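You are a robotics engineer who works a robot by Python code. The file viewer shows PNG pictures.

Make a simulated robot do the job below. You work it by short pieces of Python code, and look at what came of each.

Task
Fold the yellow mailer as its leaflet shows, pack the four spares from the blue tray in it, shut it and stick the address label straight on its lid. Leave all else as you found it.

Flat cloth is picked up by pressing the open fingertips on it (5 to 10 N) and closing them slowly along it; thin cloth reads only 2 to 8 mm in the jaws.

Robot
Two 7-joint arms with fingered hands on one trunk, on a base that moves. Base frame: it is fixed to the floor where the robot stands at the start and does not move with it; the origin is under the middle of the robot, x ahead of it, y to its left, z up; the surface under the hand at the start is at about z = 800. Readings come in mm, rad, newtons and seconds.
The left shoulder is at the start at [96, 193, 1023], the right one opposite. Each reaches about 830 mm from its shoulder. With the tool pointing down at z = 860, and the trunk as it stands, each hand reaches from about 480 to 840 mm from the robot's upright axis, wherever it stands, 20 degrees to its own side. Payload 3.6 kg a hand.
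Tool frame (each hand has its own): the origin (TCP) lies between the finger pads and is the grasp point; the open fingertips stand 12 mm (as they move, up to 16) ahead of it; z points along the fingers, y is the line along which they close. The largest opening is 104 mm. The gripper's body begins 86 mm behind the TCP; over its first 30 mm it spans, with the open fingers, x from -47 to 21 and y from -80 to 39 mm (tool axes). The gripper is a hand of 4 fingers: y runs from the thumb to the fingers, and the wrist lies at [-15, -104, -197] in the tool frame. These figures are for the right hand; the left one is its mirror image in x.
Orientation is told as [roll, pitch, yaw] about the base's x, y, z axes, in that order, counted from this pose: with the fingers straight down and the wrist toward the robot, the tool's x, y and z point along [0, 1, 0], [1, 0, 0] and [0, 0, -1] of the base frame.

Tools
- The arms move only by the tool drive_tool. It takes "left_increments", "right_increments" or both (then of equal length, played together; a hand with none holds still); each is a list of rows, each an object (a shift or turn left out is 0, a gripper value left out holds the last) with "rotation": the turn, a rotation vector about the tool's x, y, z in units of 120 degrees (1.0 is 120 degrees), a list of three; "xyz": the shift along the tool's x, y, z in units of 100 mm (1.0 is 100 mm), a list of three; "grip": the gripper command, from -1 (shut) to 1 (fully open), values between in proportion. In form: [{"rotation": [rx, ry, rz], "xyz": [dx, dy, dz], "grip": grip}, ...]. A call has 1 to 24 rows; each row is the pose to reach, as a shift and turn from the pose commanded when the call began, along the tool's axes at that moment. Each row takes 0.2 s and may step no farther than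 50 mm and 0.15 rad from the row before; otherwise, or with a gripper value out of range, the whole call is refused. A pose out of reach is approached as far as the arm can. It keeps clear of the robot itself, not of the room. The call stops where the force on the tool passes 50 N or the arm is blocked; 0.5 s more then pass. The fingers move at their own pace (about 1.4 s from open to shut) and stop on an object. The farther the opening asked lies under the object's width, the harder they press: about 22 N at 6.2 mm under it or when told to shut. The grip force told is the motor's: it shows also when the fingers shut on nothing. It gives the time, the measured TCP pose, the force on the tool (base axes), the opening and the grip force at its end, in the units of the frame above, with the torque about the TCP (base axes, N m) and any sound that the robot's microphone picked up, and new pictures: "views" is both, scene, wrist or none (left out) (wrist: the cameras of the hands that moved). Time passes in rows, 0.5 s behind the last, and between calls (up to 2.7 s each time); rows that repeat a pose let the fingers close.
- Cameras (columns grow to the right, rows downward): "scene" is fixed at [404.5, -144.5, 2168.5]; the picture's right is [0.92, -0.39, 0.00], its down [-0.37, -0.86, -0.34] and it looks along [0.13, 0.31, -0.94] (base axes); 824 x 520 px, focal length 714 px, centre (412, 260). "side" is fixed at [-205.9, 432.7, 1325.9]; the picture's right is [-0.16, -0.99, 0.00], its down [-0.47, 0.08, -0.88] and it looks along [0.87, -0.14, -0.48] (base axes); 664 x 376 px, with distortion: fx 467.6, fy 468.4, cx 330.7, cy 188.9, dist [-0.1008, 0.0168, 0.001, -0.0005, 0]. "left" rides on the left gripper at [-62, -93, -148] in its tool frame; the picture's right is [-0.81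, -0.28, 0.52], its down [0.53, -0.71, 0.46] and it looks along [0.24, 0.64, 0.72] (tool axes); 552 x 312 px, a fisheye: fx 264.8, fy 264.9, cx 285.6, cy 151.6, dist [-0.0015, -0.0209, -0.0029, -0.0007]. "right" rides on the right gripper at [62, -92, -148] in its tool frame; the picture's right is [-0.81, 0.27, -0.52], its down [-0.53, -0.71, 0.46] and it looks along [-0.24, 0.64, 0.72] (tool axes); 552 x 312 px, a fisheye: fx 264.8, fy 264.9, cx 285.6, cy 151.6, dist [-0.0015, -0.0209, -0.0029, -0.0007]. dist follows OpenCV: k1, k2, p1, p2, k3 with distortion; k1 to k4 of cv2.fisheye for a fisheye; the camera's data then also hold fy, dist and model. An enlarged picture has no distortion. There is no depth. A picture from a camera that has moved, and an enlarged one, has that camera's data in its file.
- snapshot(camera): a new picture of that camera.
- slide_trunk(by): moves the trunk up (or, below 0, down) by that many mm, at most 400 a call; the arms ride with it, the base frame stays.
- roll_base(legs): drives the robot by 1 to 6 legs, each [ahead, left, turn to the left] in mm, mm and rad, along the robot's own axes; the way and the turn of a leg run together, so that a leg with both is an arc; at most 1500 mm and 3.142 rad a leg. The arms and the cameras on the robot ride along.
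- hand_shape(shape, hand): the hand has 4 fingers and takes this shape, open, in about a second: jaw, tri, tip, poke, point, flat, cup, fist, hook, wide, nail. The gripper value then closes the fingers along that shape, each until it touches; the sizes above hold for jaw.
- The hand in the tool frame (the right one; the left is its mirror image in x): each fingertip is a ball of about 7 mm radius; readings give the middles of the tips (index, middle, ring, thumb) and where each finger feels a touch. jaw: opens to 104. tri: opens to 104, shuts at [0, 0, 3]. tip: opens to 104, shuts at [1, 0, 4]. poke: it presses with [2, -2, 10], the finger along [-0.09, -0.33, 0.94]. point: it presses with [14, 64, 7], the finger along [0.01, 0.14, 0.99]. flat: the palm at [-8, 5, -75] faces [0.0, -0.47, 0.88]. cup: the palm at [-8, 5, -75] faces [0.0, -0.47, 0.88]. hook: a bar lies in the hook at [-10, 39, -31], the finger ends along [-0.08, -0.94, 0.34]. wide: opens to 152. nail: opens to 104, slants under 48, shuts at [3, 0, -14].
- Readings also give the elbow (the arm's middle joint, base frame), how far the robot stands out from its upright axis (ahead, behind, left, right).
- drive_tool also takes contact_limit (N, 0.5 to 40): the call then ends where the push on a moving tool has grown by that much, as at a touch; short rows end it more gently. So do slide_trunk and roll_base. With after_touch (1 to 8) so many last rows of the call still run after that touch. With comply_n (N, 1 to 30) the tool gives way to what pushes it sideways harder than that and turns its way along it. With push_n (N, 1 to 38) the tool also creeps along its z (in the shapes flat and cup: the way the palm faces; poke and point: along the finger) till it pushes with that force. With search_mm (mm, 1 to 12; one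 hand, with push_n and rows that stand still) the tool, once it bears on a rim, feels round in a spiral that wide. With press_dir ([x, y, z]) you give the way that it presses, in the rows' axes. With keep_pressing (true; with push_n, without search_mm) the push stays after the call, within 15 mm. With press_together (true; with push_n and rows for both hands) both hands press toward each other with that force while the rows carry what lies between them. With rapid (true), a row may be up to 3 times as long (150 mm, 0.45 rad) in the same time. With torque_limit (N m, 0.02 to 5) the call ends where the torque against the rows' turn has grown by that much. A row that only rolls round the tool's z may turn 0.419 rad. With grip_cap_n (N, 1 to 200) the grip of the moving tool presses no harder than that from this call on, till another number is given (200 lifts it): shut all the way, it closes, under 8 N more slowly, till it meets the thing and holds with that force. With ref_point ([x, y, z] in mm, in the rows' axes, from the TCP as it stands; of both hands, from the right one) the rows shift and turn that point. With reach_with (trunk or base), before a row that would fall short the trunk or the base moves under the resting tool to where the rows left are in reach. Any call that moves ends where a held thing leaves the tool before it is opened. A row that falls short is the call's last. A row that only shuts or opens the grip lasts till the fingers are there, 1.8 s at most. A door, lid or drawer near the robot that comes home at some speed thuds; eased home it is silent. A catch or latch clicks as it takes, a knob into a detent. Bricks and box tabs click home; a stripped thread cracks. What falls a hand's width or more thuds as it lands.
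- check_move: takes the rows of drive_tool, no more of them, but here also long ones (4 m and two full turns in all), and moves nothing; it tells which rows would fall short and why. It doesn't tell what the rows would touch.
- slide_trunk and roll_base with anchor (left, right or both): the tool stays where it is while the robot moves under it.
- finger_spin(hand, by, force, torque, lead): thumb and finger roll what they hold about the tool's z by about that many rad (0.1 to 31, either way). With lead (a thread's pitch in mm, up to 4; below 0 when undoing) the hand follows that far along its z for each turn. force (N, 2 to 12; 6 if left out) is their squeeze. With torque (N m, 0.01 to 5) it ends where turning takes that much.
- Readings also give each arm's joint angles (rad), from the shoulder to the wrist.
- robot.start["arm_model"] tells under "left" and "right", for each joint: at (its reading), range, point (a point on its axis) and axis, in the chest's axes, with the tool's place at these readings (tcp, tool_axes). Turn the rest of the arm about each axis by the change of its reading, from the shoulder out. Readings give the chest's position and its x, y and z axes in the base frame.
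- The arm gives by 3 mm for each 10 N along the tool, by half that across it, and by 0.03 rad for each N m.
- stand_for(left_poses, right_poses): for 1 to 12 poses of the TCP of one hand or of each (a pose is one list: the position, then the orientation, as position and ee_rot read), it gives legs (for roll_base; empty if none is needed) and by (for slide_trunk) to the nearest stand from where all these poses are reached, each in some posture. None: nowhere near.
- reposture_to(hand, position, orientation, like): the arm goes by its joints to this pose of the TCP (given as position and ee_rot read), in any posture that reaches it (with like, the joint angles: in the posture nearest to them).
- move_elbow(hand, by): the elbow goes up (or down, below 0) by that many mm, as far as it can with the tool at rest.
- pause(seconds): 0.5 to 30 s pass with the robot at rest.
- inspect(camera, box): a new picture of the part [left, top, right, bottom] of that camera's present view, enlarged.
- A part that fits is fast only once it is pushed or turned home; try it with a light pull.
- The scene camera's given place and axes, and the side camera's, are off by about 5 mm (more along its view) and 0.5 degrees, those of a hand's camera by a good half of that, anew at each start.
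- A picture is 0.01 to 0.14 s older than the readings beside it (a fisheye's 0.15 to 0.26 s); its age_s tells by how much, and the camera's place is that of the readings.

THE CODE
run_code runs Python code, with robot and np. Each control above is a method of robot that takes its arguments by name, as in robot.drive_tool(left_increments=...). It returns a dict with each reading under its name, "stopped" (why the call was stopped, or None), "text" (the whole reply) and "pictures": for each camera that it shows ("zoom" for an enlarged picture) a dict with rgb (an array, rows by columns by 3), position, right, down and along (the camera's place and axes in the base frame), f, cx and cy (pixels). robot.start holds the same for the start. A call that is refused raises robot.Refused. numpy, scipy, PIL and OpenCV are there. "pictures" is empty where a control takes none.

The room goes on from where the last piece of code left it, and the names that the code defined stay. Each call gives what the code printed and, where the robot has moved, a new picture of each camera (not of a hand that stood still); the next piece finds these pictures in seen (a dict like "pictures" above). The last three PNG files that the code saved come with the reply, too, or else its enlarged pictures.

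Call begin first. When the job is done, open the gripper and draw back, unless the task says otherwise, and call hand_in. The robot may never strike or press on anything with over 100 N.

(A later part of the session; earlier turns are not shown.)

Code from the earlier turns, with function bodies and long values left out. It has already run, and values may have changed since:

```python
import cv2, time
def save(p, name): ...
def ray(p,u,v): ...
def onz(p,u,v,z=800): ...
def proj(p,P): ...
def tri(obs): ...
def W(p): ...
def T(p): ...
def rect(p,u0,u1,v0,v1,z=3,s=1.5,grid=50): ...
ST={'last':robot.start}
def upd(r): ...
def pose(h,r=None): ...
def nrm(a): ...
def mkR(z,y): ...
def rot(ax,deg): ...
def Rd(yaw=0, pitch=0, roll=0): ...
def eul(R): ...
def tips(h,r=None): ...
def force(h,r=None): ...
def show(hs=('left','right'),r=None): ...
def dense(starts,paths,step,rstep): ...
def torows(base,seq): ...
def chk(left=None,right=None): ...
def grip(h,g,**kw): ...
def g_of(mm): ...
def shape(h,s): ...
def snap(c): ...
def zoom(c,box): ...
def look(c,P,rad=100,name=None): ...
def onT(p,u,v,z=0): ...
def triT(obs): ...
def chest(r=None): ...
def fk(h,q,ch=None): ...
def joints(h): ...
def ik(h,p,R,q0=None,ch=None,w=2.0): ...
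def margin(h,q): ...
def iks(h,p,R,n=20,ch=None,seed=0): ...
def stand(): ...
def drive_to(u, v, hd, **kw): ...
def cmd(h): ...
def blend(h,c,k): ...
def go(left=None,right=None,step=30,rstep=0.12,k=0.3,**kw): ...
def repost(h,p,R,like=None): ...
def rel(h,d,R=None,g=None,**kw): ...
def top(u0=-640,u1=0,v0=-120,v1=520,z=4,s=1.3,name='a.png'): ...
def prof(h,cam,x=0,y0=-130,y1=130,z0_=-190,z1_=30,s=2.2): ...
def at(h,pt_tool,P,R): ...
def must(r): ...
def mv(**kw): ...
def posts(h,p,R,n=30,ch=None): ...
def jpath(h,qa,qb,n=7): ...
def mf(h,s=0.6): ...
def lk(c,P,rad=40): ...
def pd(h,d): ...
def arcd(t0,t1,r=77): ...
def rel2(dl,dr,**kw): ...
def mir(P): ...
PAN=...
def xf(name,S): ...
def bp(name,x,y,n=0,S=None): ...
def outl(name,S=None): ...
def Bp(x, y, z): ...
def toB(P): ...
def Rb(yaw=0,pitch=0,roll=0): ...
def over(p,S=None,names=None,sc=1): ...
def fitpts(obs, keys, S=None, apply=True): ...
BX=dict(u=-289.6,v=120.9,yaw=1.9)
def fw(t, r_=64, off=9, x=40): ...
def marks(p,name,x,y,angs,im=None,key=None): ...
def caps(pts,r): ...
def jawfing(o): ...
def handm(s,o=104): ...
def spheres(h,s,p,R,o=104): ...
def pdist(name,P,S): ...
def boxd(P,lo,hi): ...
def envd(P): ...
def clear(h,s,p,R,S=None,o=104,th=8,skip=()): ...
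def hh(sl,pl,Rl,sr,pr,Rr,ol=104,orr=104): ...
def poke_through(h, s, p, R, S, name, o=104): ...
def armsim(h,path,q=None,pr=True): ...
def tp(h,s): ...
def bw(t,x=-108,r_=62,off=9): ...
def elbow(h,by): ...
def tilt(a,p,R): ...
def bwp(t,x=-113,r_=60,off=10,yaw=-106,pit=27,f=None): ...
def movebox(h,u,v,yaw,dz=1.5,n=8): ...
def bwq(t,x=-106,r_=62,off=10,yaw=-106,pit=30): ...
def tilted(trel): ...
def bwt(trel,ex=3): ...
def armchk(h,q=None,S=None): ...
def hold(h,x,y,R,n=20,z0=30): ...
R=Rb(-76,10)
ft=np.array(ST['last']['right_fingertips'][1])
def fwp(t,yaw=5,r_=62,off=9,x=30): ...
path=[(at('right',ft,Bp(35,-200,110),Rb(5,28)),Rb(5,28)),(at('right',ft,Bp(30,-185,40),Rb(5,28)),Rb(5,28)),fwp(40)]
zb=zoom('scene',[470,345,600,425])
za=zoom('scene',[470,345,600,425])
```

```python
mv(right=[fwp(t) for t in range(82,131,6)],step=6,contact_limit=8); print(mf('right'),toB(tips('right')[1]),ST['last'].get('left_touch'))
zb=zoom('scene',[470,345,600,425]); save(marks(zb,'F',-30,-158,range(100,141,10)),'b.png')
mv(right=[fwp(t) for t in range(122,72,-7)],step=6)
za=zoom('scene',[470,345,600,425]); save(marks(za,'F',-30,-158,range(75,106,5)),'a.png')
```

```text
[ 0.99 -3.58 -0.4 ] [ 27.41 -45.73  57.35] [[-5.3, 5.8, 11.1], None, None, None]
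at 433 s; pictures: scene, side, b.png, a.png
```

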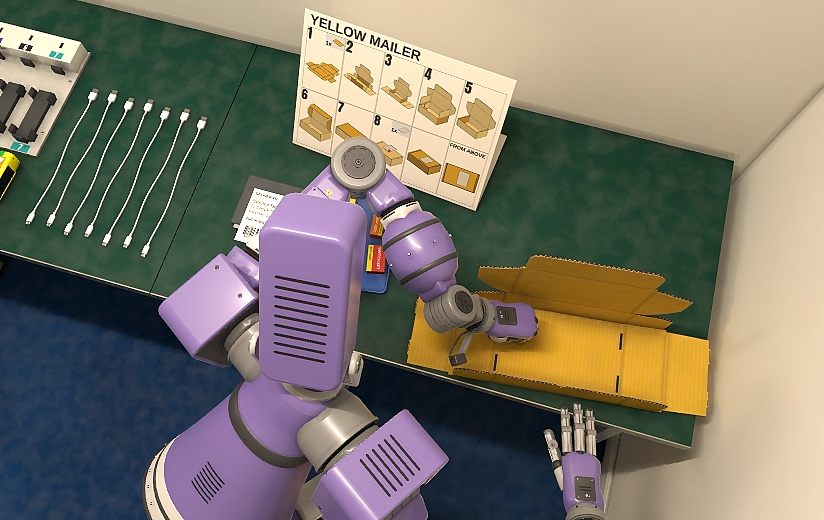

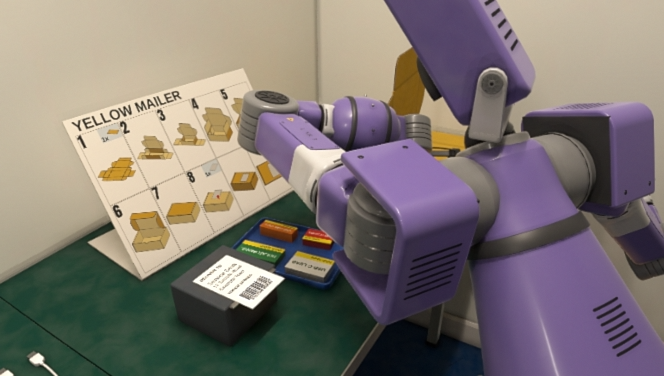

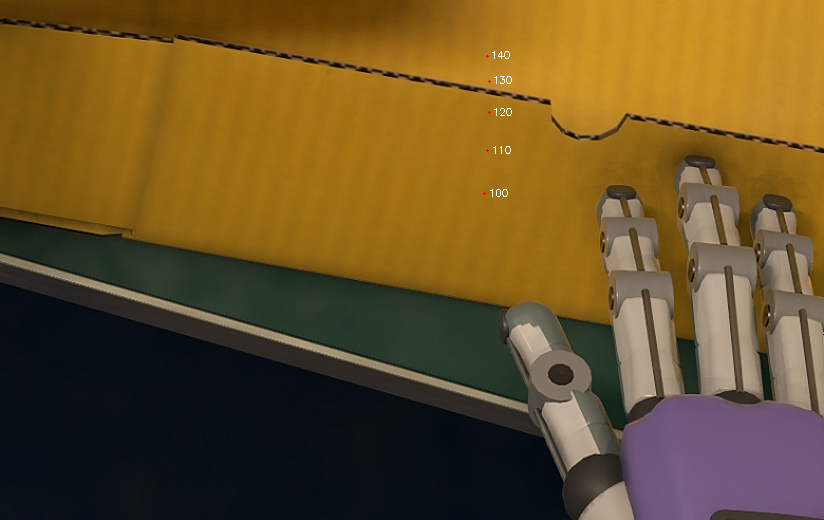

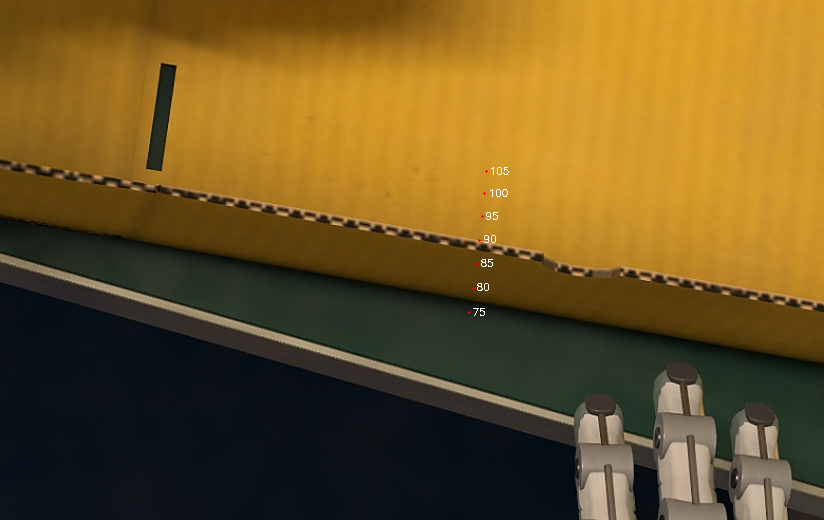

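```python
BX.update(F=88.5,eFL=0,eFR=0,eBR=0)
lib7=r'''
_PE={}
for n in PAN:
    A=np.array(PAN[n][3],float); _PE[n]=(A,np.roll(A,-1,0)-A)
def pdist(name,P,S):
    R,t=xf(name,S); L=(P-t)@R; A,E=_PE[name]; D=L[:,None,:2]-A[None]
    s=np.clip((D*E).sum(2)/(E*E).sum(1),0,1); d=np.linalg.norm(D-s[...,None]*E,axis=2).min(1)
    y0=D[...,1]; y1=y0-E[:,1]; cr=((y0>0)!=(y1>0))&(D[...,0]<E[:,0]*y0/np.where(E[:,1]==0,1e-9,E[:,1]))
    d=np.where(cr.sum(1)%2==1,0,d)
    return np.hypot(d,L[:,2]),L
_HM={}
def cloud(h,s,o=104):
    k=(h,s,int(o))
    if k not in _HM:
        G=handm(s,o); A=np.vstack(list(G.values())); lab=np.concatenate([[n]*len(v) for n,v in G.items()])
        _HM[k]=(A[:,:3]*[1 if h=='right' else -1,1,1],A[:,3],lab)
    return _HM[k]
def minclear(h,s,p,R,S,touch=None,o=104,skip=(),other=None):
    # touch: (panel names, tool point, radius): spheres near that point may touch those panels
    X,r,lab=cloud(h,s,o); P=p+X@R.T; best=(1e9,'','')
    for n in PAN:
        if n in skip: continue
        c=pdist(n,P,S)[0]-r-1.5
        if touch and n in touch[0]: c=np.where(np.linalg.norm(X-touch[1],axis=1)<touch[2],c+12,c)
        i=c.argmin()
        if c[i]<best[0]: best=(c[i],lab[i],n)
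    for n,d in envd(P).items():
        c=d-r-(0 if n=='table' else 10); i=c.argmin()
        if c[i]<best[0]: best=(c[i],lab[i],n)
    if other is not None:
        c=(np.linalg.norm(P[:,None]-other[0][None],axis=2)-r[:,None]-other[1][None]).min(1)-5; i=c.argmin()
        if c[i]<best[0]: best=(c[i],lab[i],'other')
    return (round(float(best[0]),1),str(best[1]),best[2])
def othercloud(h,s,o=104,pr=None):
    X,r,_=cloud(h,s,o); p,R=pr or pose(h); pts=fk(h,joints(h))[2]
    return np.vstack([p+X@R.T,np.linspace(pts[3],pts[5],6)]),np.r_[r,62,50,60,68,62,55]
def earpt(e,phi,rc=55,z=54,off=9):
    sx=1 if e[2]=='R' else -1; sy=1 if e[1]=='B' else -1
    return bp(e,sx*(121+rc),sy*(79+z-2),-off,dict(BX,**{e:phi}))
def earsearch(h,e,yaws,pits=(-25,-15,-5),rolls=(-15,0,15),other=None,top=5,phis=(-8,10,35,60,90,115,130)):
    res=[]; f=tp(h,'point')
    for rc,z in ((55,56),(64,52)):
      for yw in yaws:
        for pt in pits:
          for ro in rolls:
            R=Rb(yw,pt,ro); b=(1e9,)
            for phi in phis:
                S=dict(BX,**{e:max(phi,BX.get(e,0))})
                c=minclear(h,'point',at(h,f,earpt(e,min(phi,999) if phi>BX.get(e,0) else BX.get(e,0)-8,rc,z),R),R,S,((e,),f,32),other=other)+(phi,)
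                if c<b: b=c
                if b[0]<-6: break
            res.append((b,rc,z,yw,pt,ro))
    res.sort(key=lambda x:-x[0][0])
    for x in res[:top]: print('  ',x)
'''
exec(lib7); open('lib7.py','w').write(lib7)
oc=othercloud('left','poke')
t=time.time()
print('FR'); earsearch('right','eFR',(-30,-10,10,30),other=oc)
print('BR'); earsearch('right','eBR',(-30,-10,10,30),other=oc); print(time.time()-t)
```

```text
FR
   ((8.5, 'index', 'eFR', 10), 55, 56, -30, -25, 0)
   ((7.6, 'index', 'eFR', 10), 55, 56, -10, -25, 0)
   ((6.8, 'index', 'eFR', 10), 55, 56, 10, -25, 0)
   ((6.0, 'index', 'eFR', 10), 55, 56, 30, -25, 0)
   ((5.9, 'thumb', 'eFR', 60), 64, 52, -30, -25, 0)
BR
   ((8.3, 'index', 'eBR', -8), 55, 56, -10, -5, 15)
   ((7.0, 'thumb', 'eBR', -8), 64, 52, -10, -15, 15)
   ((6.8, 'thumb', 'eBR', -8), 64, 52, -10, -5, 15)
   ((6.8, 'palm', 'dR', -8), 64, 52, 10, -5, 0)
   ((6.6, 'wrist', 'wall', 10), 64, 52, -10, -25, 15)
1.7249889373779297
at 433 s; pictures: none, as the robot has not moved
```

```python
def pathclear(h,s,path,S=None,o=104,other=None,start=None,**kw):
    D=dense({h:start or cmd(h)},{h:path},8,0.08)[h]; b=(1e9,)
    for i,w in enumerate(D):
        c=minclear(h,s,w[0],w[1],S or BX,o=o,other=other,**kw)+(i,len(D))
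        if c<b: b=c
    return b
mv(right=(at('right',ft,Bp(60,-140,150),Rb(0,20)),Rb(0,20))); shape('right','point')
fr=np.array(ST['last']['right_fingertips'][0]); print(fr)
def ew(h,e,phi,R,rc=55,z=56,off=9): return (at(h,tp(h,'point'),earpt(e,phi,rc,z,off),R),R)
def tw(h,P,R,s='point'): return (at(h,tp(h,s),Bp(*P),R),R)
RB=Rb(-10,-5,15)
path=[tw('right',(150,-40,150),Rb(-5,0,5)),tw('right',(205,40,110),RB),tw('right',(212,96,75),RB),tw('right',(195,98,58),RB),ew('right','eBR',-8,RB)]
print(pathclear('right','point',path,other=oc)); t=chk(right=path+[ew('right','eBR',a,RB) for a in (30,60,90,125)]); print(t)
```

```text
[13.9 65.3 -1.9]
(-11.9, 'wrist', 'wall', 43, 51)
every row is in reach
right fingertips at the last pose, as now bent (base frame): [[883.0, -10.0, 857.0], [862.0, -86.0, 909.0], [870.0, -99.0, 906.0], [863.0, -34.0, 885.0]]
at 436 s; pictures: scene, right, side
```

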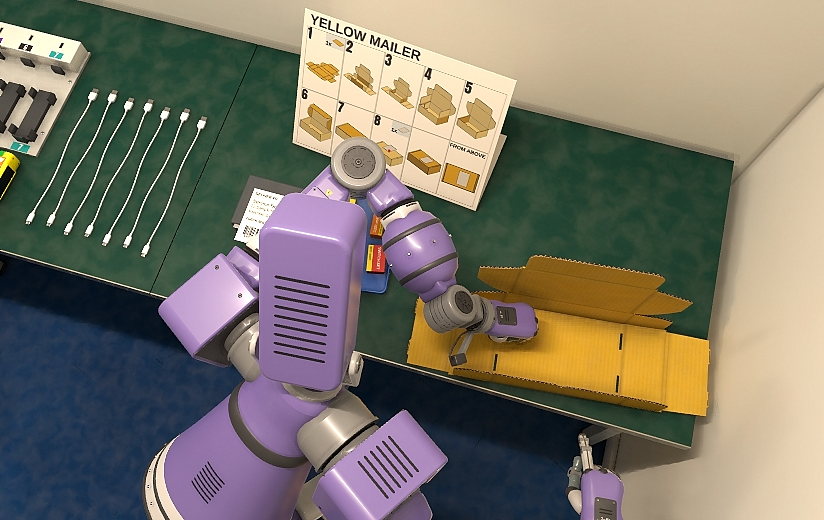

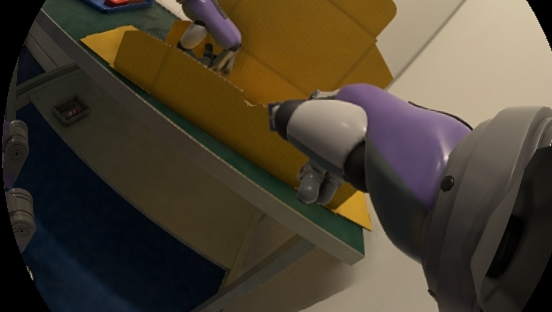

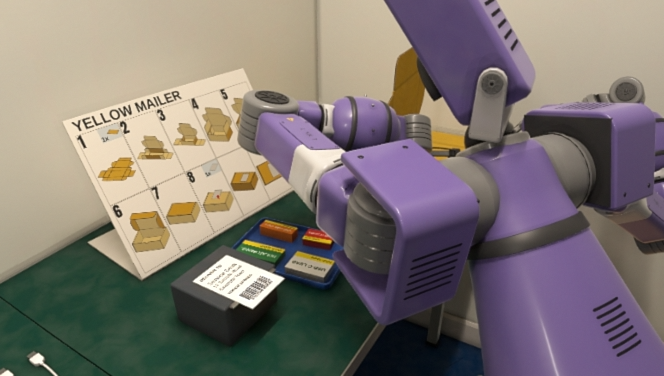

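```python
for yw,pt,ro in ((-10,-5,10),(-15,-5,15),(-20,0,15),(-20,-5,12),(-15,0,10),(-25,0,20)):
    RB=Rb(yw,pt,ro)
    path=[tw('right',(150,-40,150),Rb(-10,0,5)),tw('right',(184,50,95),RB),tw('right',(186,97,88),RB),tw('right',(184,97,56),RB)]
    b=min(minclear('right','point',*ew('right','eBR',a,RB,rc=61,z=54),dict(BX,eBR=max(a,0)),(('eBR',),tp('right','point'),32),other=oc) for a in (-8,10,35,60,90,115,130))
    print(yw,pt,ro,pathclear('right','point',path,other=oc),b)
```

```text
-10 -5 10 (4.3, 'index', 'dR', 41, 47) (6.5, 'thumb', 'eBR')
-15 -5 15 (6.1, 'index', 'eBR', 46, 47) (6.4, 'thumb', 'eBR')
-20 0 15 (4.0, 'index', 'eBR', 46, 47) (6.3, 'index', 'eBR')
-20 -5 12 (2.5, 'index', 'dR', 41, 47) (5.2, 'thumb', 'eBR')
-15 0 10 (2.9, 'index', 'dR', 41, 47) (6.4, 'thumb', 'eBR')
-25 0 20 (3.0, 'index', 'eBR', 46, 47) (3.1, 'ring', 'eFR')
at 436 s; pictures: none, as the robot has not moved
```

```python
RB=Rb(-15,-5,14)
mv(right=[tw('right',(150,-40,150),Rb(-10,0,5)),tw('right',(184,50,97),RB)]); armchk('right')
mv(right=[tw('right',(188,98,88),RB),tw('right',(184,98,55),RB)],step=8,contact_limit=3); armchk('right')
a0=-5
for a1 in (30,60,90,122):
    r=go(right=[ew('right','eBR',a,RB,61,54) for a in np.linspace(a0,a1,5)[1:]],step=8,contact_limit=5); a0=a1
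    print(a1,r['stopped'],mf('right'),toB(tips('right')[0]),r.get('right_touch'))
    if r['stopped']: break
zl=zoom('left',[220,0,440,200]); save(over(zl,dict(BX,eBR=a1)),'b.png')
```

```text
arm right [-0.29  2.22  0.7   1.09  2.54 -1.06 -0.51] elb [-234. -211.  315.] {'wall': 38}
  arm right [-0.56  2.29  0.96  0.96  2.43 -1.03 -0.47] elb [-231. -168.  278.] {'wall': 42}
30 None [ 0.65  4.27 -0.7 ] [179.6   52.76  53.74] [[13.8, 60.0, -2.7], None, None, None]
60 None [0.13 0.63 0.6 ] [158.09  25.07  53.18] [[17.1, 56.8, 1.9], None, None, None]
90 None [ 0.75 -0.29 -0.6 ] [128.85  11.93  53.93] [[19.2, 57.5, 2.0], None, None, None]
122 None [1.03 0.32 0.4 ] [94.46 15.94 52.87] [[19.4, 68.5, 4.2], None, None, None]
at 453 s; pictures: scene, right, side, b.png
```

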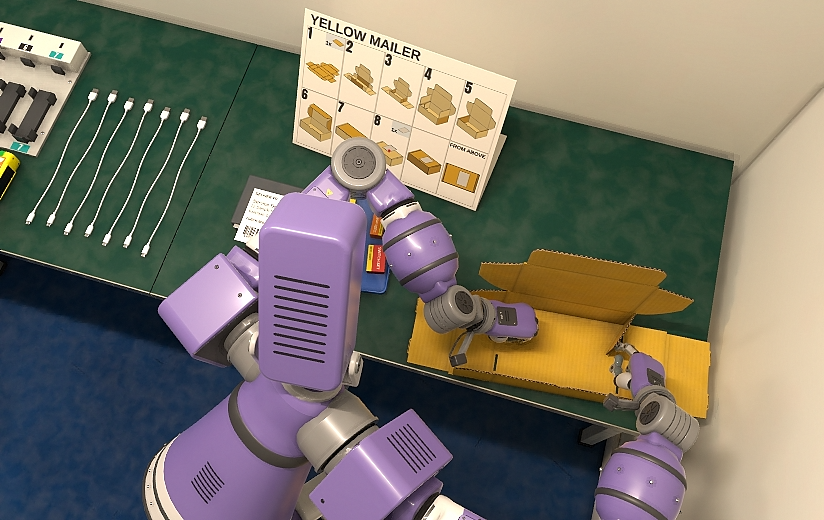

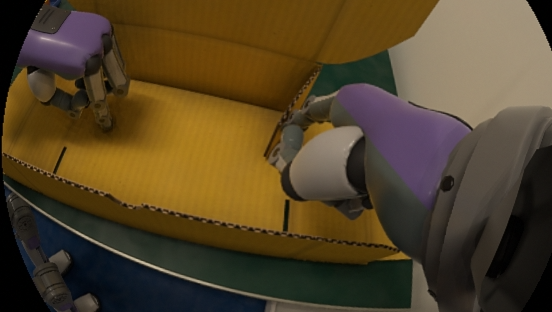

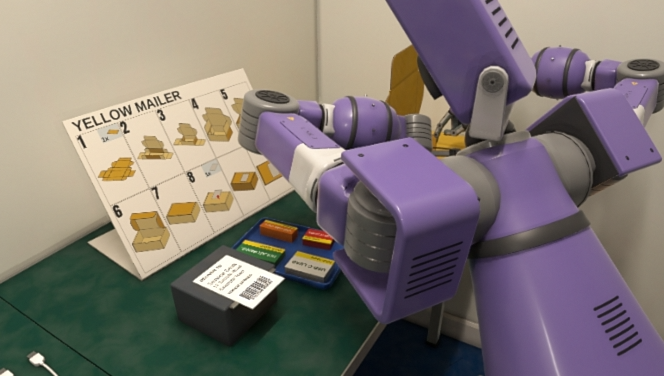

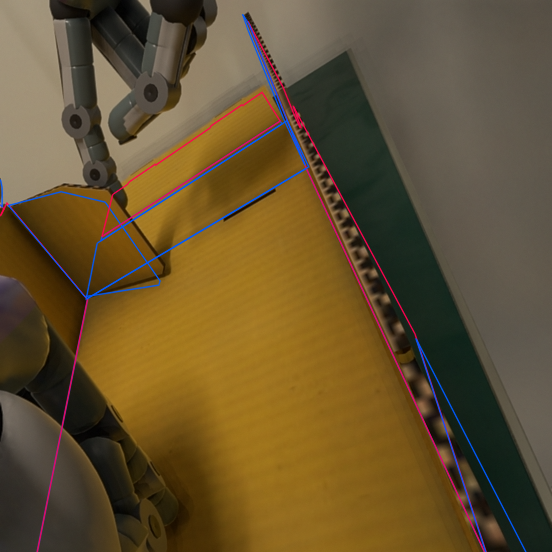

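```python
mv(right=[ew('right','eBR',a,RB,61,54) for a in (125,129)],step=8,contact_limit=5)
mv(right=[ew('right','eBR',a,RB,61,54) for a in (120,110,100,90,80,70)],step=8)
mv(right=tw('right',(185,10,100),RB))
za=zoom('scene',[590,290,690,420]); save(marks(over(za,dict(BX,B=88,eBR=88)) is None or za,'eBR',171.3,152.5,range(70,111,10)),'a.png')
zr=look('right',Bp(121,40,40),90); save(over(zr,dict(BX,B=88,eBR=88)),'b.png')
```

```text
at 458 s; pictures: scene, right, side, a.png, b.png
```

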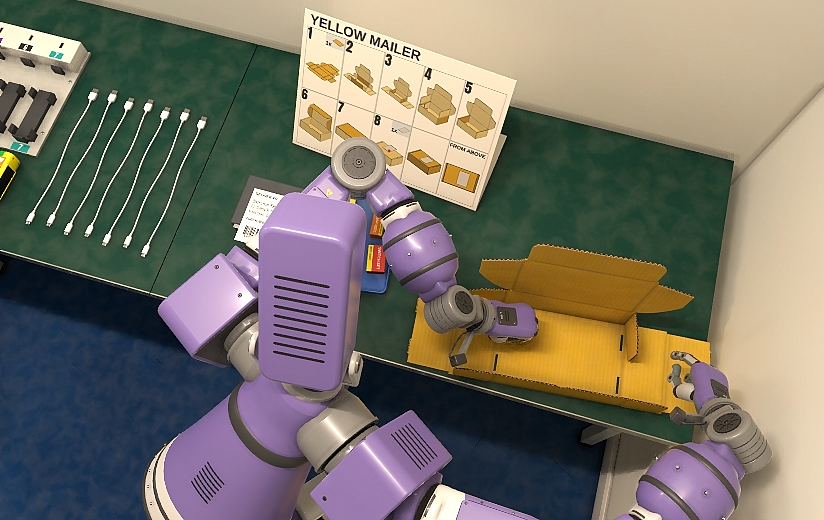

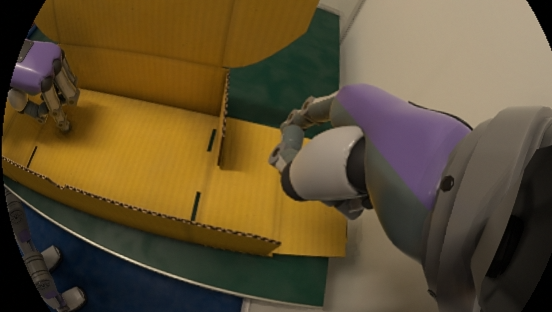

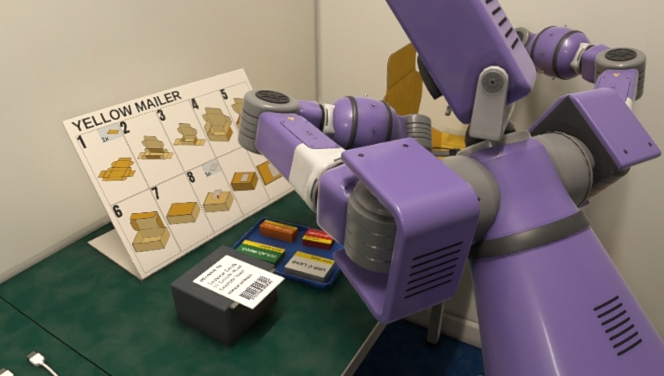

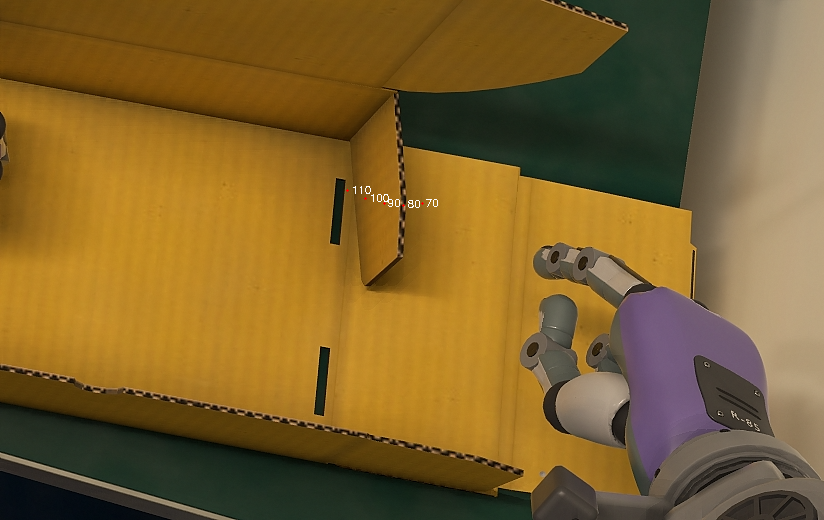

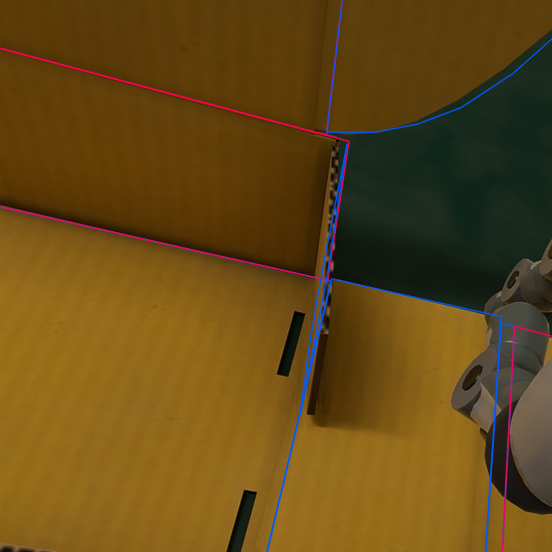

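```python
BX.update(B=87,eBR=82)
mv(right=[tw('right',(165,12,75),RB),ew('right','eBR',70,RB,64,52)],step=15)
mv(right=[ew('right','eBR',a,RB,64,52) for a in (80,95,110,120,130,138)],step=8,contact_limit=5); print(toB(tips('right')[0]))
mv(right=[ew('right','eBR',a,RB,64,52) for a in (128,118,108,98,88,75)],step=8)
mv(right=tw('right',(160,5,105),RB)); BX.update(eBR=90)
RF=Rb(-25,-22,0)
path=[tw('right',(170,-60,115),RF),tw('right',(180,-102,105),RF),tw('right',(180,-100,55),RF)]
b=min(minclear('right','point',*ew('right','eFR',a,RF,60,54),dict(BX,eFR=max(a,0)),(('eFR',),tp('right','point'),32),other=oc)+(a,) for a in (-8,10,35,60,80,90,100,115,138))
print(pathclear('right','point',path,other=oc),b); t=chk(right=path+[ew('right','eFR',a,RF,60,54) for a in (30,60,90,138)]); print(t)
```

```text
[80.89 26.91 53.95]
(8.4, 'index', 'eFR', 21, 22) (6.3, 'thumb', 'eFR', 80)
every row is in reach
right fingertips at the last pose, as now bent (base frame): [[831.0, -53.0, 853.0], [806.0, -96.0, 932.0], [814.0, -109.0, 938.0], [812.0, -59.0, 889.0]]
at 466 s; pictures: scene, right, side
```

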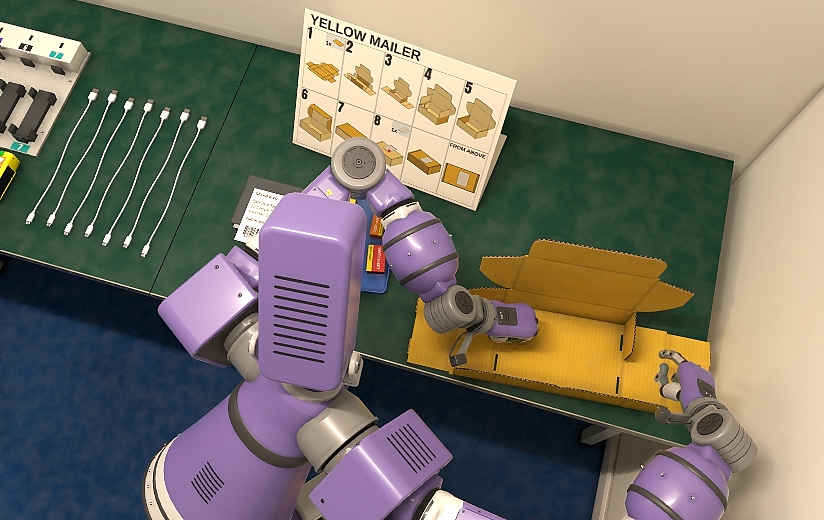

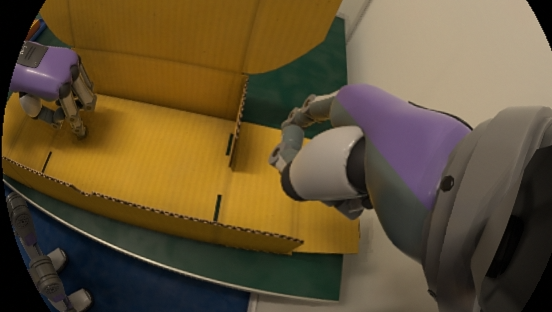

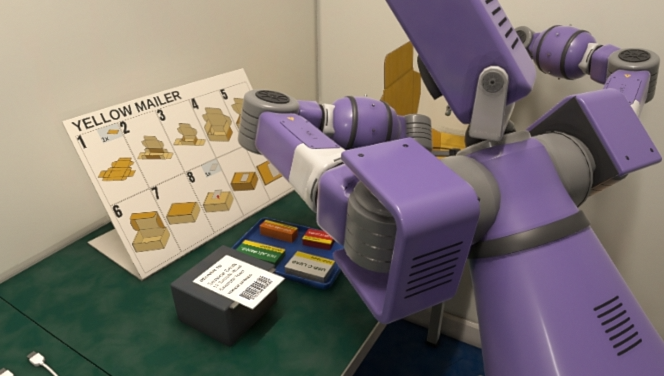

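```python
mv(right=path[:2]); armchk('right'); mv(right=path[2],step=10,contact_limit=3)
a0=-8
for a1 in (30,60,90,136):
    r=go(right=[ew('right','eFR',a,RF,61,54) for a in np.linspace(a0,a1,5)[1:]],step=8,contact_limit=6); a0=a1
    print(a1,r['stopped'],force('right'),toB(tips('right')[0]),r.get('right_touch'))
    must(r)
mv(right=[ew('right','eFR',a,RF,61,54) for a in (126,116,106,96,86,72)],step=8)
mv(right=[tw('right',(155,-15,110),RF),tw('right',(170,-60,140),Rb(-10,-5))])
za=zoom('scene',[560,280,700,420]); save(over(za,dict(BX,B=84,eFR=90,F=85),names=['base','B','F','eBR','eFR']),'a.png')
```

```text
arm right [ 0.07  1.93  0.7   1.45  1.89 -1.43 -0.13] elb [-244. -310.  306.] {}
30 None [ 0.44 -0.54  0.4 ] [178.11 -64.37  54.1 ] [[17.9, 69.4, -2.8], None, None, None]
60 None [ 0.67 -1.13  0.  ] [155.48 -35.43  55.91] [[21.4, 64.4, -10.6], None, None, None]
90 None [ 1.27 -0.77  0.3 ] [129.62 -23.32  55.65] [[20.3, 61.4, 0.0], None, None, None]
136 None [ 1.5   0.06 -1.  ] [ 83.24 -34.82  58.25] [[17.5, 57.6, 2.2], None, None, None]
at 483 s; pictures: scene, right, side, a.png
```

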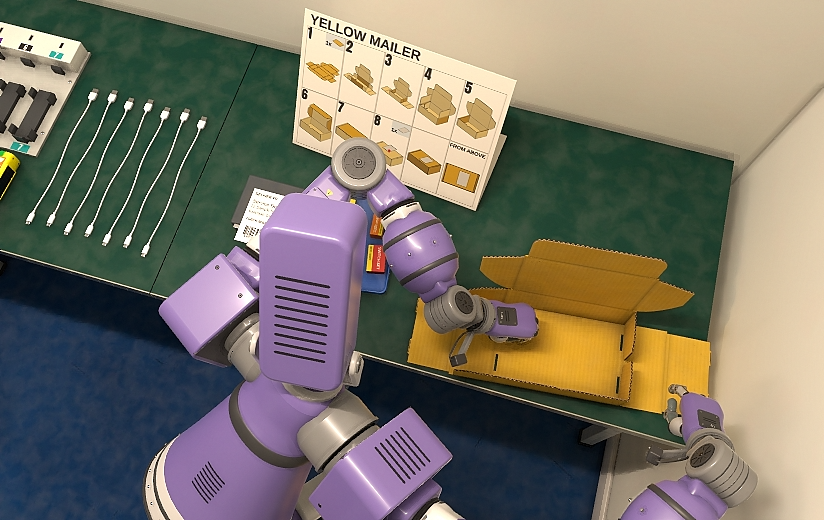

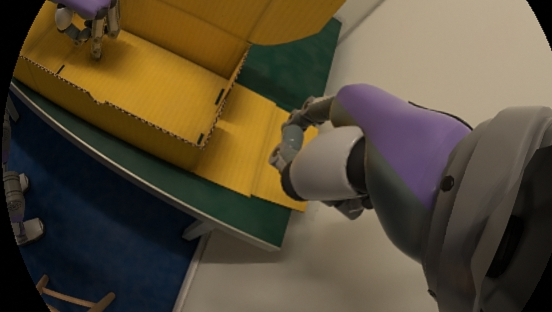

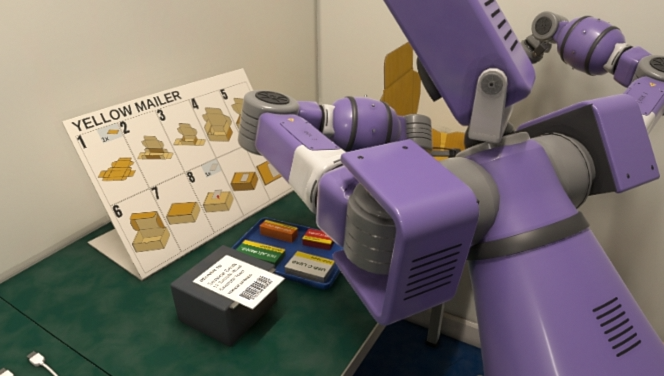

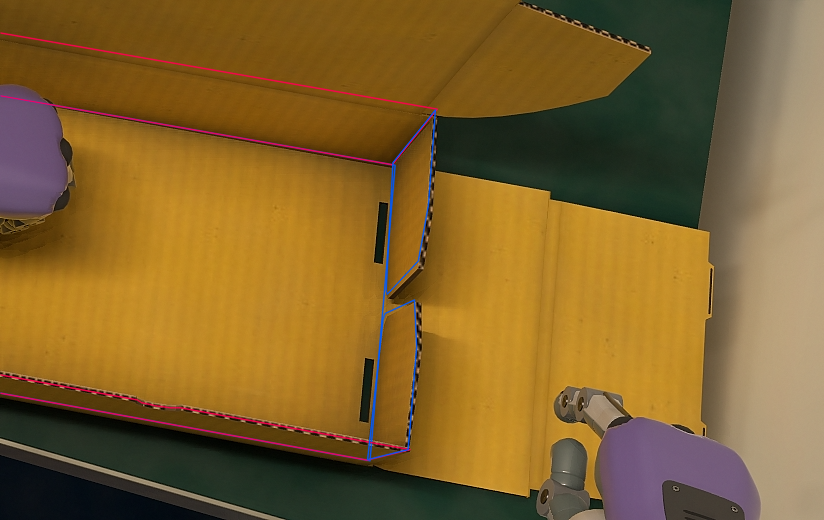

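```python
BX.update(B=86,F=86,eBR=88,eFR=88,eBL=10,u=BX['u']+0.7,v=BX['v']-0.7)
mv(left=[(cmd('left')[0]+[0,0,25],cmd('left')[1]),(Bp(-95,0,110),Rb(-72,5)),(Bp(-190,-20,135),Rb(-60,0))]); shape('left','point')
shape('right','poke')
for yw,pt in ((0,0),(15,0),(30,0),(15,8)):
    R=Rb(yw,pt); print(yw,pt,minclear('right','poke',*tw('right',(50,12,10),R,'poke'),BX,skip=('base',),touch=None), clear('right','poke',*tw('right',(50,12,10),R,'poke'),th=22,skip=('base',)))
RH=Rb(12,3)
mv(right=[tw('right',(80,-20,125),RH,'poke'),tw('right',(45,10,110),RH,'poke')])
hold('right',45,10,RH,20)
oc=othercloud('right','poke')
print('BL'); earsearch('left','eBL',(-70,-45,-20,0,15),other=oc,phis=(-8,20,35,60,90,115,138))
print('FL'); earsearch('left','eFL',(-90,-70,-45,-20,0),other=oc,phis=(-8,10,35,60,90,115,138))
```

```text
0 0 (3.0, 'index', 'table') index-table:3
15 0 (3.0, 'index', 'table') index-table:3
30 0 (3.0, 'index', 'table') index-table:3
15 8 (3.0, 'index', 'table') index-table:3
R p [-228.69  120.6    12.8 ] z [-0.02, 0.05, -1.0] y [-0.3, 0.95, 0.05] F [-0.43  0.68  9.3 ] open 0.2 gf 0.1 elb [-225. -263.  275.]
  > right_touch: [[5.2, 2.5, 10.1], -, -, -]
  arm right [-0.35  2.    0.82  1.77  2.13 -0.68 -0.58] elb [-226. -262.  275.] {}
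BL
   ((11.5, 'index', 'eBL', 138), 55, 56, -45, -5, -15)
   ((11.2, 'index', 'eBL', 138), 55, 56, -20, -15, -15)
   ((11.0, 'index', 'eBL', 138), 64, 52, -70, -5, 0)
   ((10.8, 'index', 'eBL', 20), 55, 56, -20, -5, -15)
   ((10.8, 'thumb', 'eBL', -8), 64, 52, -20, -5, -15)
FL
   ((10.3, 'index', 'eFL', 10), 55, 56, -70, -5, 0)
   ((9.7, 'index', 'eFL', 10), 64, 52, -90, -5, 0)
   ((9.6, 'thumb', 'eFL', 138), 64, 52, -70, -5, 0)
   ((9.2, 'index', 'eFL', 10), 55, 56, -90, -5, 0)
   ((9.0, 'index', 'eFL', 10), 55, 56, 0, -25, -15)
at 495 s; pictures: scene, right, left, side
```

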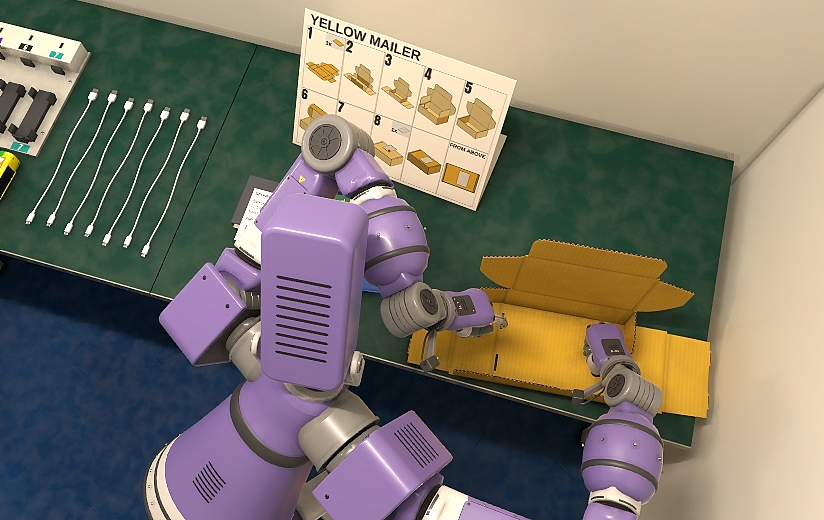

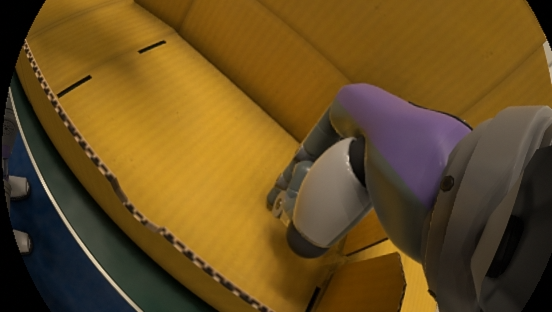

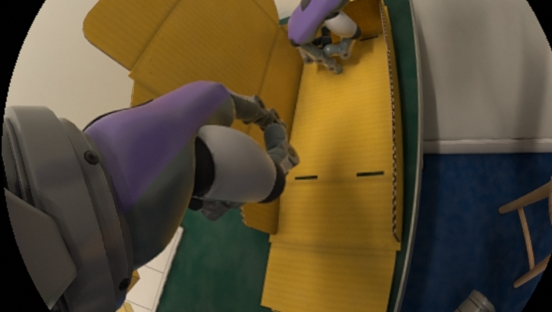

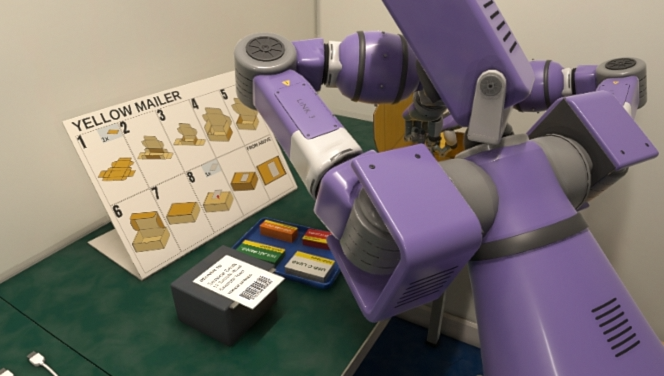

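```python
RE=Rb(-62,-7,-5); fl=tp('left','point')
pB=[tw('left',(-200,30,125),RE),tw('left',(-214,60,90),RE),tw('left',(-214,92,70),RE),tw('left',(-186,92,55),RE)]
b=min(minclear('left','point',*ew('left','eBL',a,RE,62,53),dict(BX,eBL=max(a,10)),(('eBL',),fl,32),other=oc)+(a,) for a in (0,20,35,60,80,90,100,115,138))
pc=pathclear('left','point',pB,other=oc); print(pc,b); t=chk(left=pB+[ew('left','eBL',a,RE,62,53) for a in (30,60,90,138)]); print(t[:200])
assert 'every row' in t and pc[0]>3 and b[0]>3
mv(left=pB[:2]); armchk('left'); mv(left=pB[2:],step=10,contact_limit=3); armchk('left')
a0=0
for a1 in (35,60,90,137):
    r=go(left=[ew('left','eBL',a,RE,62,53) for a in np.linspace(a0,a1,5)[1:]],step=8,contact_limit=6); a0=a1
    print(a1,r['stopped'],force('left'),toB(tips('left')[0]),r.get('left_touch'))
    must(r)
armchk('left')
mv(left=[ew('left','eBL',a,RE,62,53) for a in (127,117,107,97,87,72)],step=8)
mv(left=tw('left',(-160,5,112),RE)); BX.update(eBL=90)
pF=[tw('left',(-175,-60,115),RE),tw('left',(-182,-104,105),RE),tw('left',(-182,-102,55),RE)]
b=min(minclear('left','point',*ew('left','eFL',a,RE,61,54),dict(BX,eFL=max(a,0)),(('eFL',),fl,32),other=oc)+(a,) for a in (-8,10,35,60,80,90,100,115,138))
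print(pathclear('left','point',pF,other=oc),b); t=chk(left=pF+[ew('left','eFL',a,RE,61,54) for a in (30,60,90,138)]); print(t[:200])
```

```text
(11.6, 'index', 'eBL', 25, 26) (9.3, 'palm', 'dL', 138)
every row is in reach
left fingertips at the last pose, as now bent (base frame): [[736.0, 96.0, 854.0], [676.0, 130.0, 918.0], [675.0, 145.0, 921.0], [708.0, 96.0, 885.0]]
  arm left [ 2.49  0.68 -1.45  2.45  1.42 -1.42  1.44] elb [-863.  287.  285.] {}
  arm left [ 2.43  0.68 -1.54  2.34  1.31 -1.35  1.34] elb [-859.  295.  259.] {}
35 None [-0.26 -0.47 -0.6 ] [-180.68   50.74   54.11] [[-20.1, 63.1, -0.8], None, None, None]
60 None [-1.8   0.47 -0.9 ] [-162.84   31.46   55.75] [[-17.9, 68.7, -2.9], None, None, None]
90 None [-1.02  0.46 -0.2 ] [-134.43   16.34   54.89] [[-19.8, 68.2, -3.9], None, None, None]
137 None [-0.51 -0.16  1.1 ] [-85.87  31.07  56.68] [[-11.3, 70.2, -2.5], None, None, None]
  arm left [ 2.42  0.28 -1.54  2.04  1.26 -1.38  1.44] elb [-736.  270.  267.] {}
(7.9, 'index', 'eFL', 21, 22) (8.8, 'thumb', 'eFL', 138)
left hand would fall short: row 1, 2, 3 (row 1: the arm would meet the robot's body; short by 14.0 mm and 0.0 rad; another posture of the arm reaches the last pose; with reach_with the robot looks for
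at 515 s; pictures: scene, left, side
```

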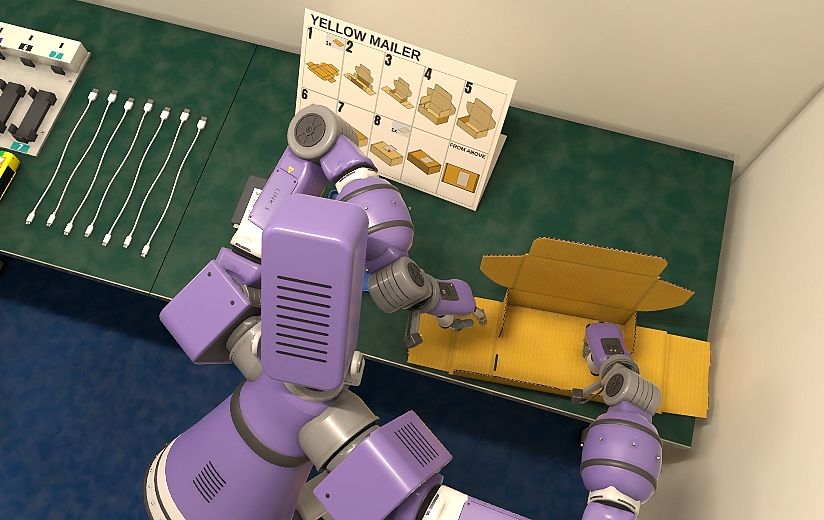

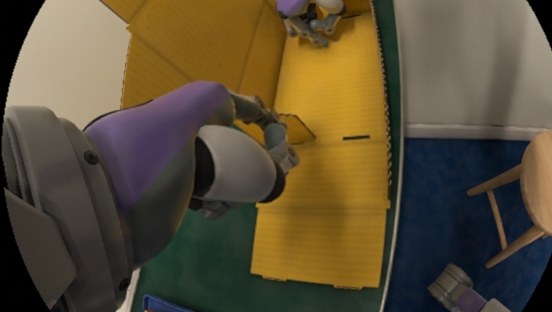

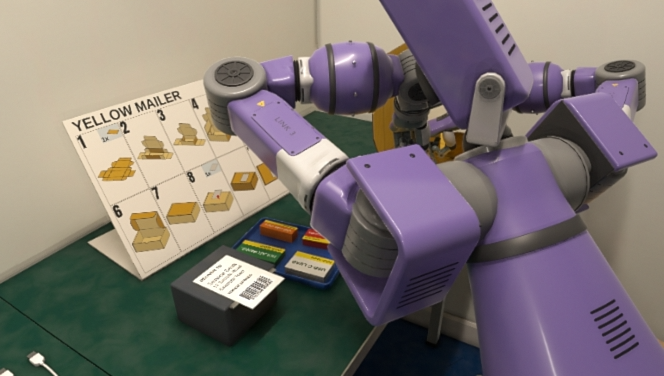

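```python
for yw,pt,ro in ((-90,-10,0),(-100,-20,0),(-90,-20,0),(-80,-25,0),(-105,-10,0),(-90,-15,-10)):
    RE=Rb(yw,pt,ro)
    pF=[tw('left',(-170,-50,110),RE),tw('left',(-182,-102,96),RE),tw('left',(-182,-100,55),RE)]
    b=min(minclear('left','point',*ew('left','eFL',a,RE,61,54),dict(BX,eFL=max(a,0)),(('eFL',),fl,32),other=oc)+(a,) for a in (-8,10,35,60,80,90,100,115,138))
    t=chk(left=pF+[ew('left','eFL',a,RE,61,54) for a in (30,60,90,138)]); print(yw,pt,ro,pathclear('left','point',pF,other=oc),b,t[:110].split('\n')[0])
```

```text
-90 -10 0 (5.8, 'index', 'eFL', 19, 20) (9.1, 'index', 'eFL', 10) every row is in reach
-100 -20 0 (6.0, 'index', 'eFL', 22, 23) (6.3, 'index', 'eFL', 10) every row is in reach
-90 -20 0 (5.7, 'index', 'eFL', 20, 21) (6.5, 'index', 'eFL', 10) every row is in reach
-80 -25 0 (5.1, 'index', 'eFL', 18, 19) (4.9, 'index', 'eFL', 10) every row is in reach
-105 -10 0 (5.5, 'index', 'eFL', 22, 23) (8.5, 'index', 'eFL', 10) every row is in reach
-90 -15 -10 (2.9, 'index', 'eFL', 19, 20) (6.6, 'index', 'eFL', -8) every row is in reach
at 515 s; pictures: scene, side
```

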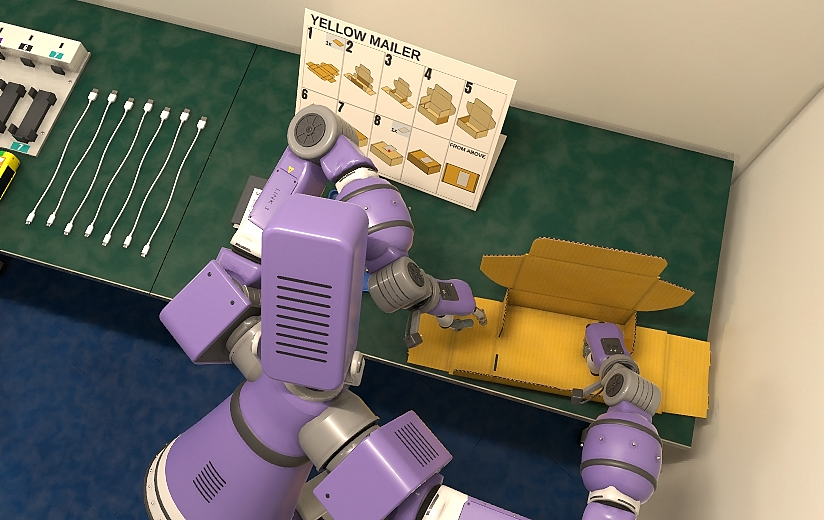

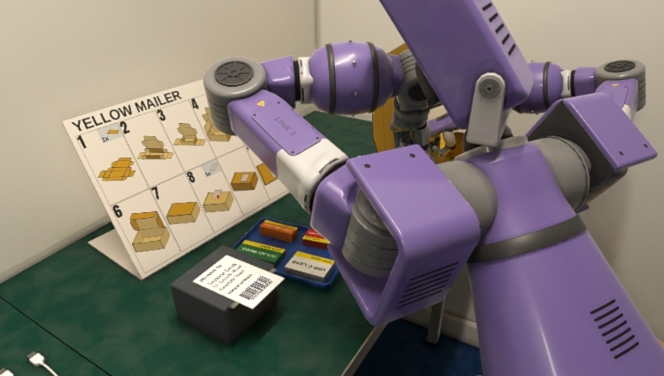

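```python
RE=Rb(-92,-12,0)
pF=[tw('left',(-170,-50,112),RE),tw('left',(-182,-104,102),RE),tw('left',(-182,-101,55),RE)]
mv(left=pF[:2]); armchk('left'); mv(left=pF[2],step=10,contact_limit=3)
a0=-8
for a1 in (30,60,90,137):
    r=go(left=[ew('left','eFL',a,RE,61,54) for a in np.linspace(a0,a1,5)[1:]],step=8,contact_limit=6); a0=a1
    print(a1,r['stopped'],force('left'),toB(tips('left')[0]),r.get('left_touch'))
    must(r)
mv(left=[ew('left','eFL',a,RE,61,54) for a in (127,117,107,97,87,72)],step=8)
mv(left=[tw('left',(-160,-15,110),RE),tw('left',(-235,130,150),Rb(-88,-10))]); armchk('left')
BX.update(eFL=90)
za=zoom('scene',[450,260,660,420]); save(over(za,dict(BX,B=85,F=85),names=['base','B','F','eBL','eFL']),'a.png')
zr=zoom('right',[0,0,260,200]); save(over(zr,dict(BX,B=85,F=85),names=['base','B','F','eBL','eFL']),'b.png')
```

```text
arm left [ 2.54  0.22 -1.34  2.28  1.6  -1.42  1.2 ] elb [-726.  252.  313.] {}
30 None [-0.7  -0.57  0.4 ] [-183.28  -61.27   56.27] [[-8.1, 64.0, -15.5], None, None, None]
60 None [-1.09 -0.24  0.  ] [-163.93  -34.94   56.16] [[-9.9, 69.6, -3.0], None, None, None]
90 None [-0.62  0.92  1.7 ] [-133.57  -20.07   59.52] [[-14.8, 68.1, -15.0], None, None, None]
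137 None [-1.72 -0.11 -0.2 ] [-88.83 -32.09  57.98] [[-18.3, 68.6, -2.7], None, None, None]
  arm left [ 2.44  0.89 -1.26  2.12  1.75 -1.47  0.43] elb [-927.  282.  272.] {}
at 533 s; pictures: scene, left, side, a.png, b.png
```

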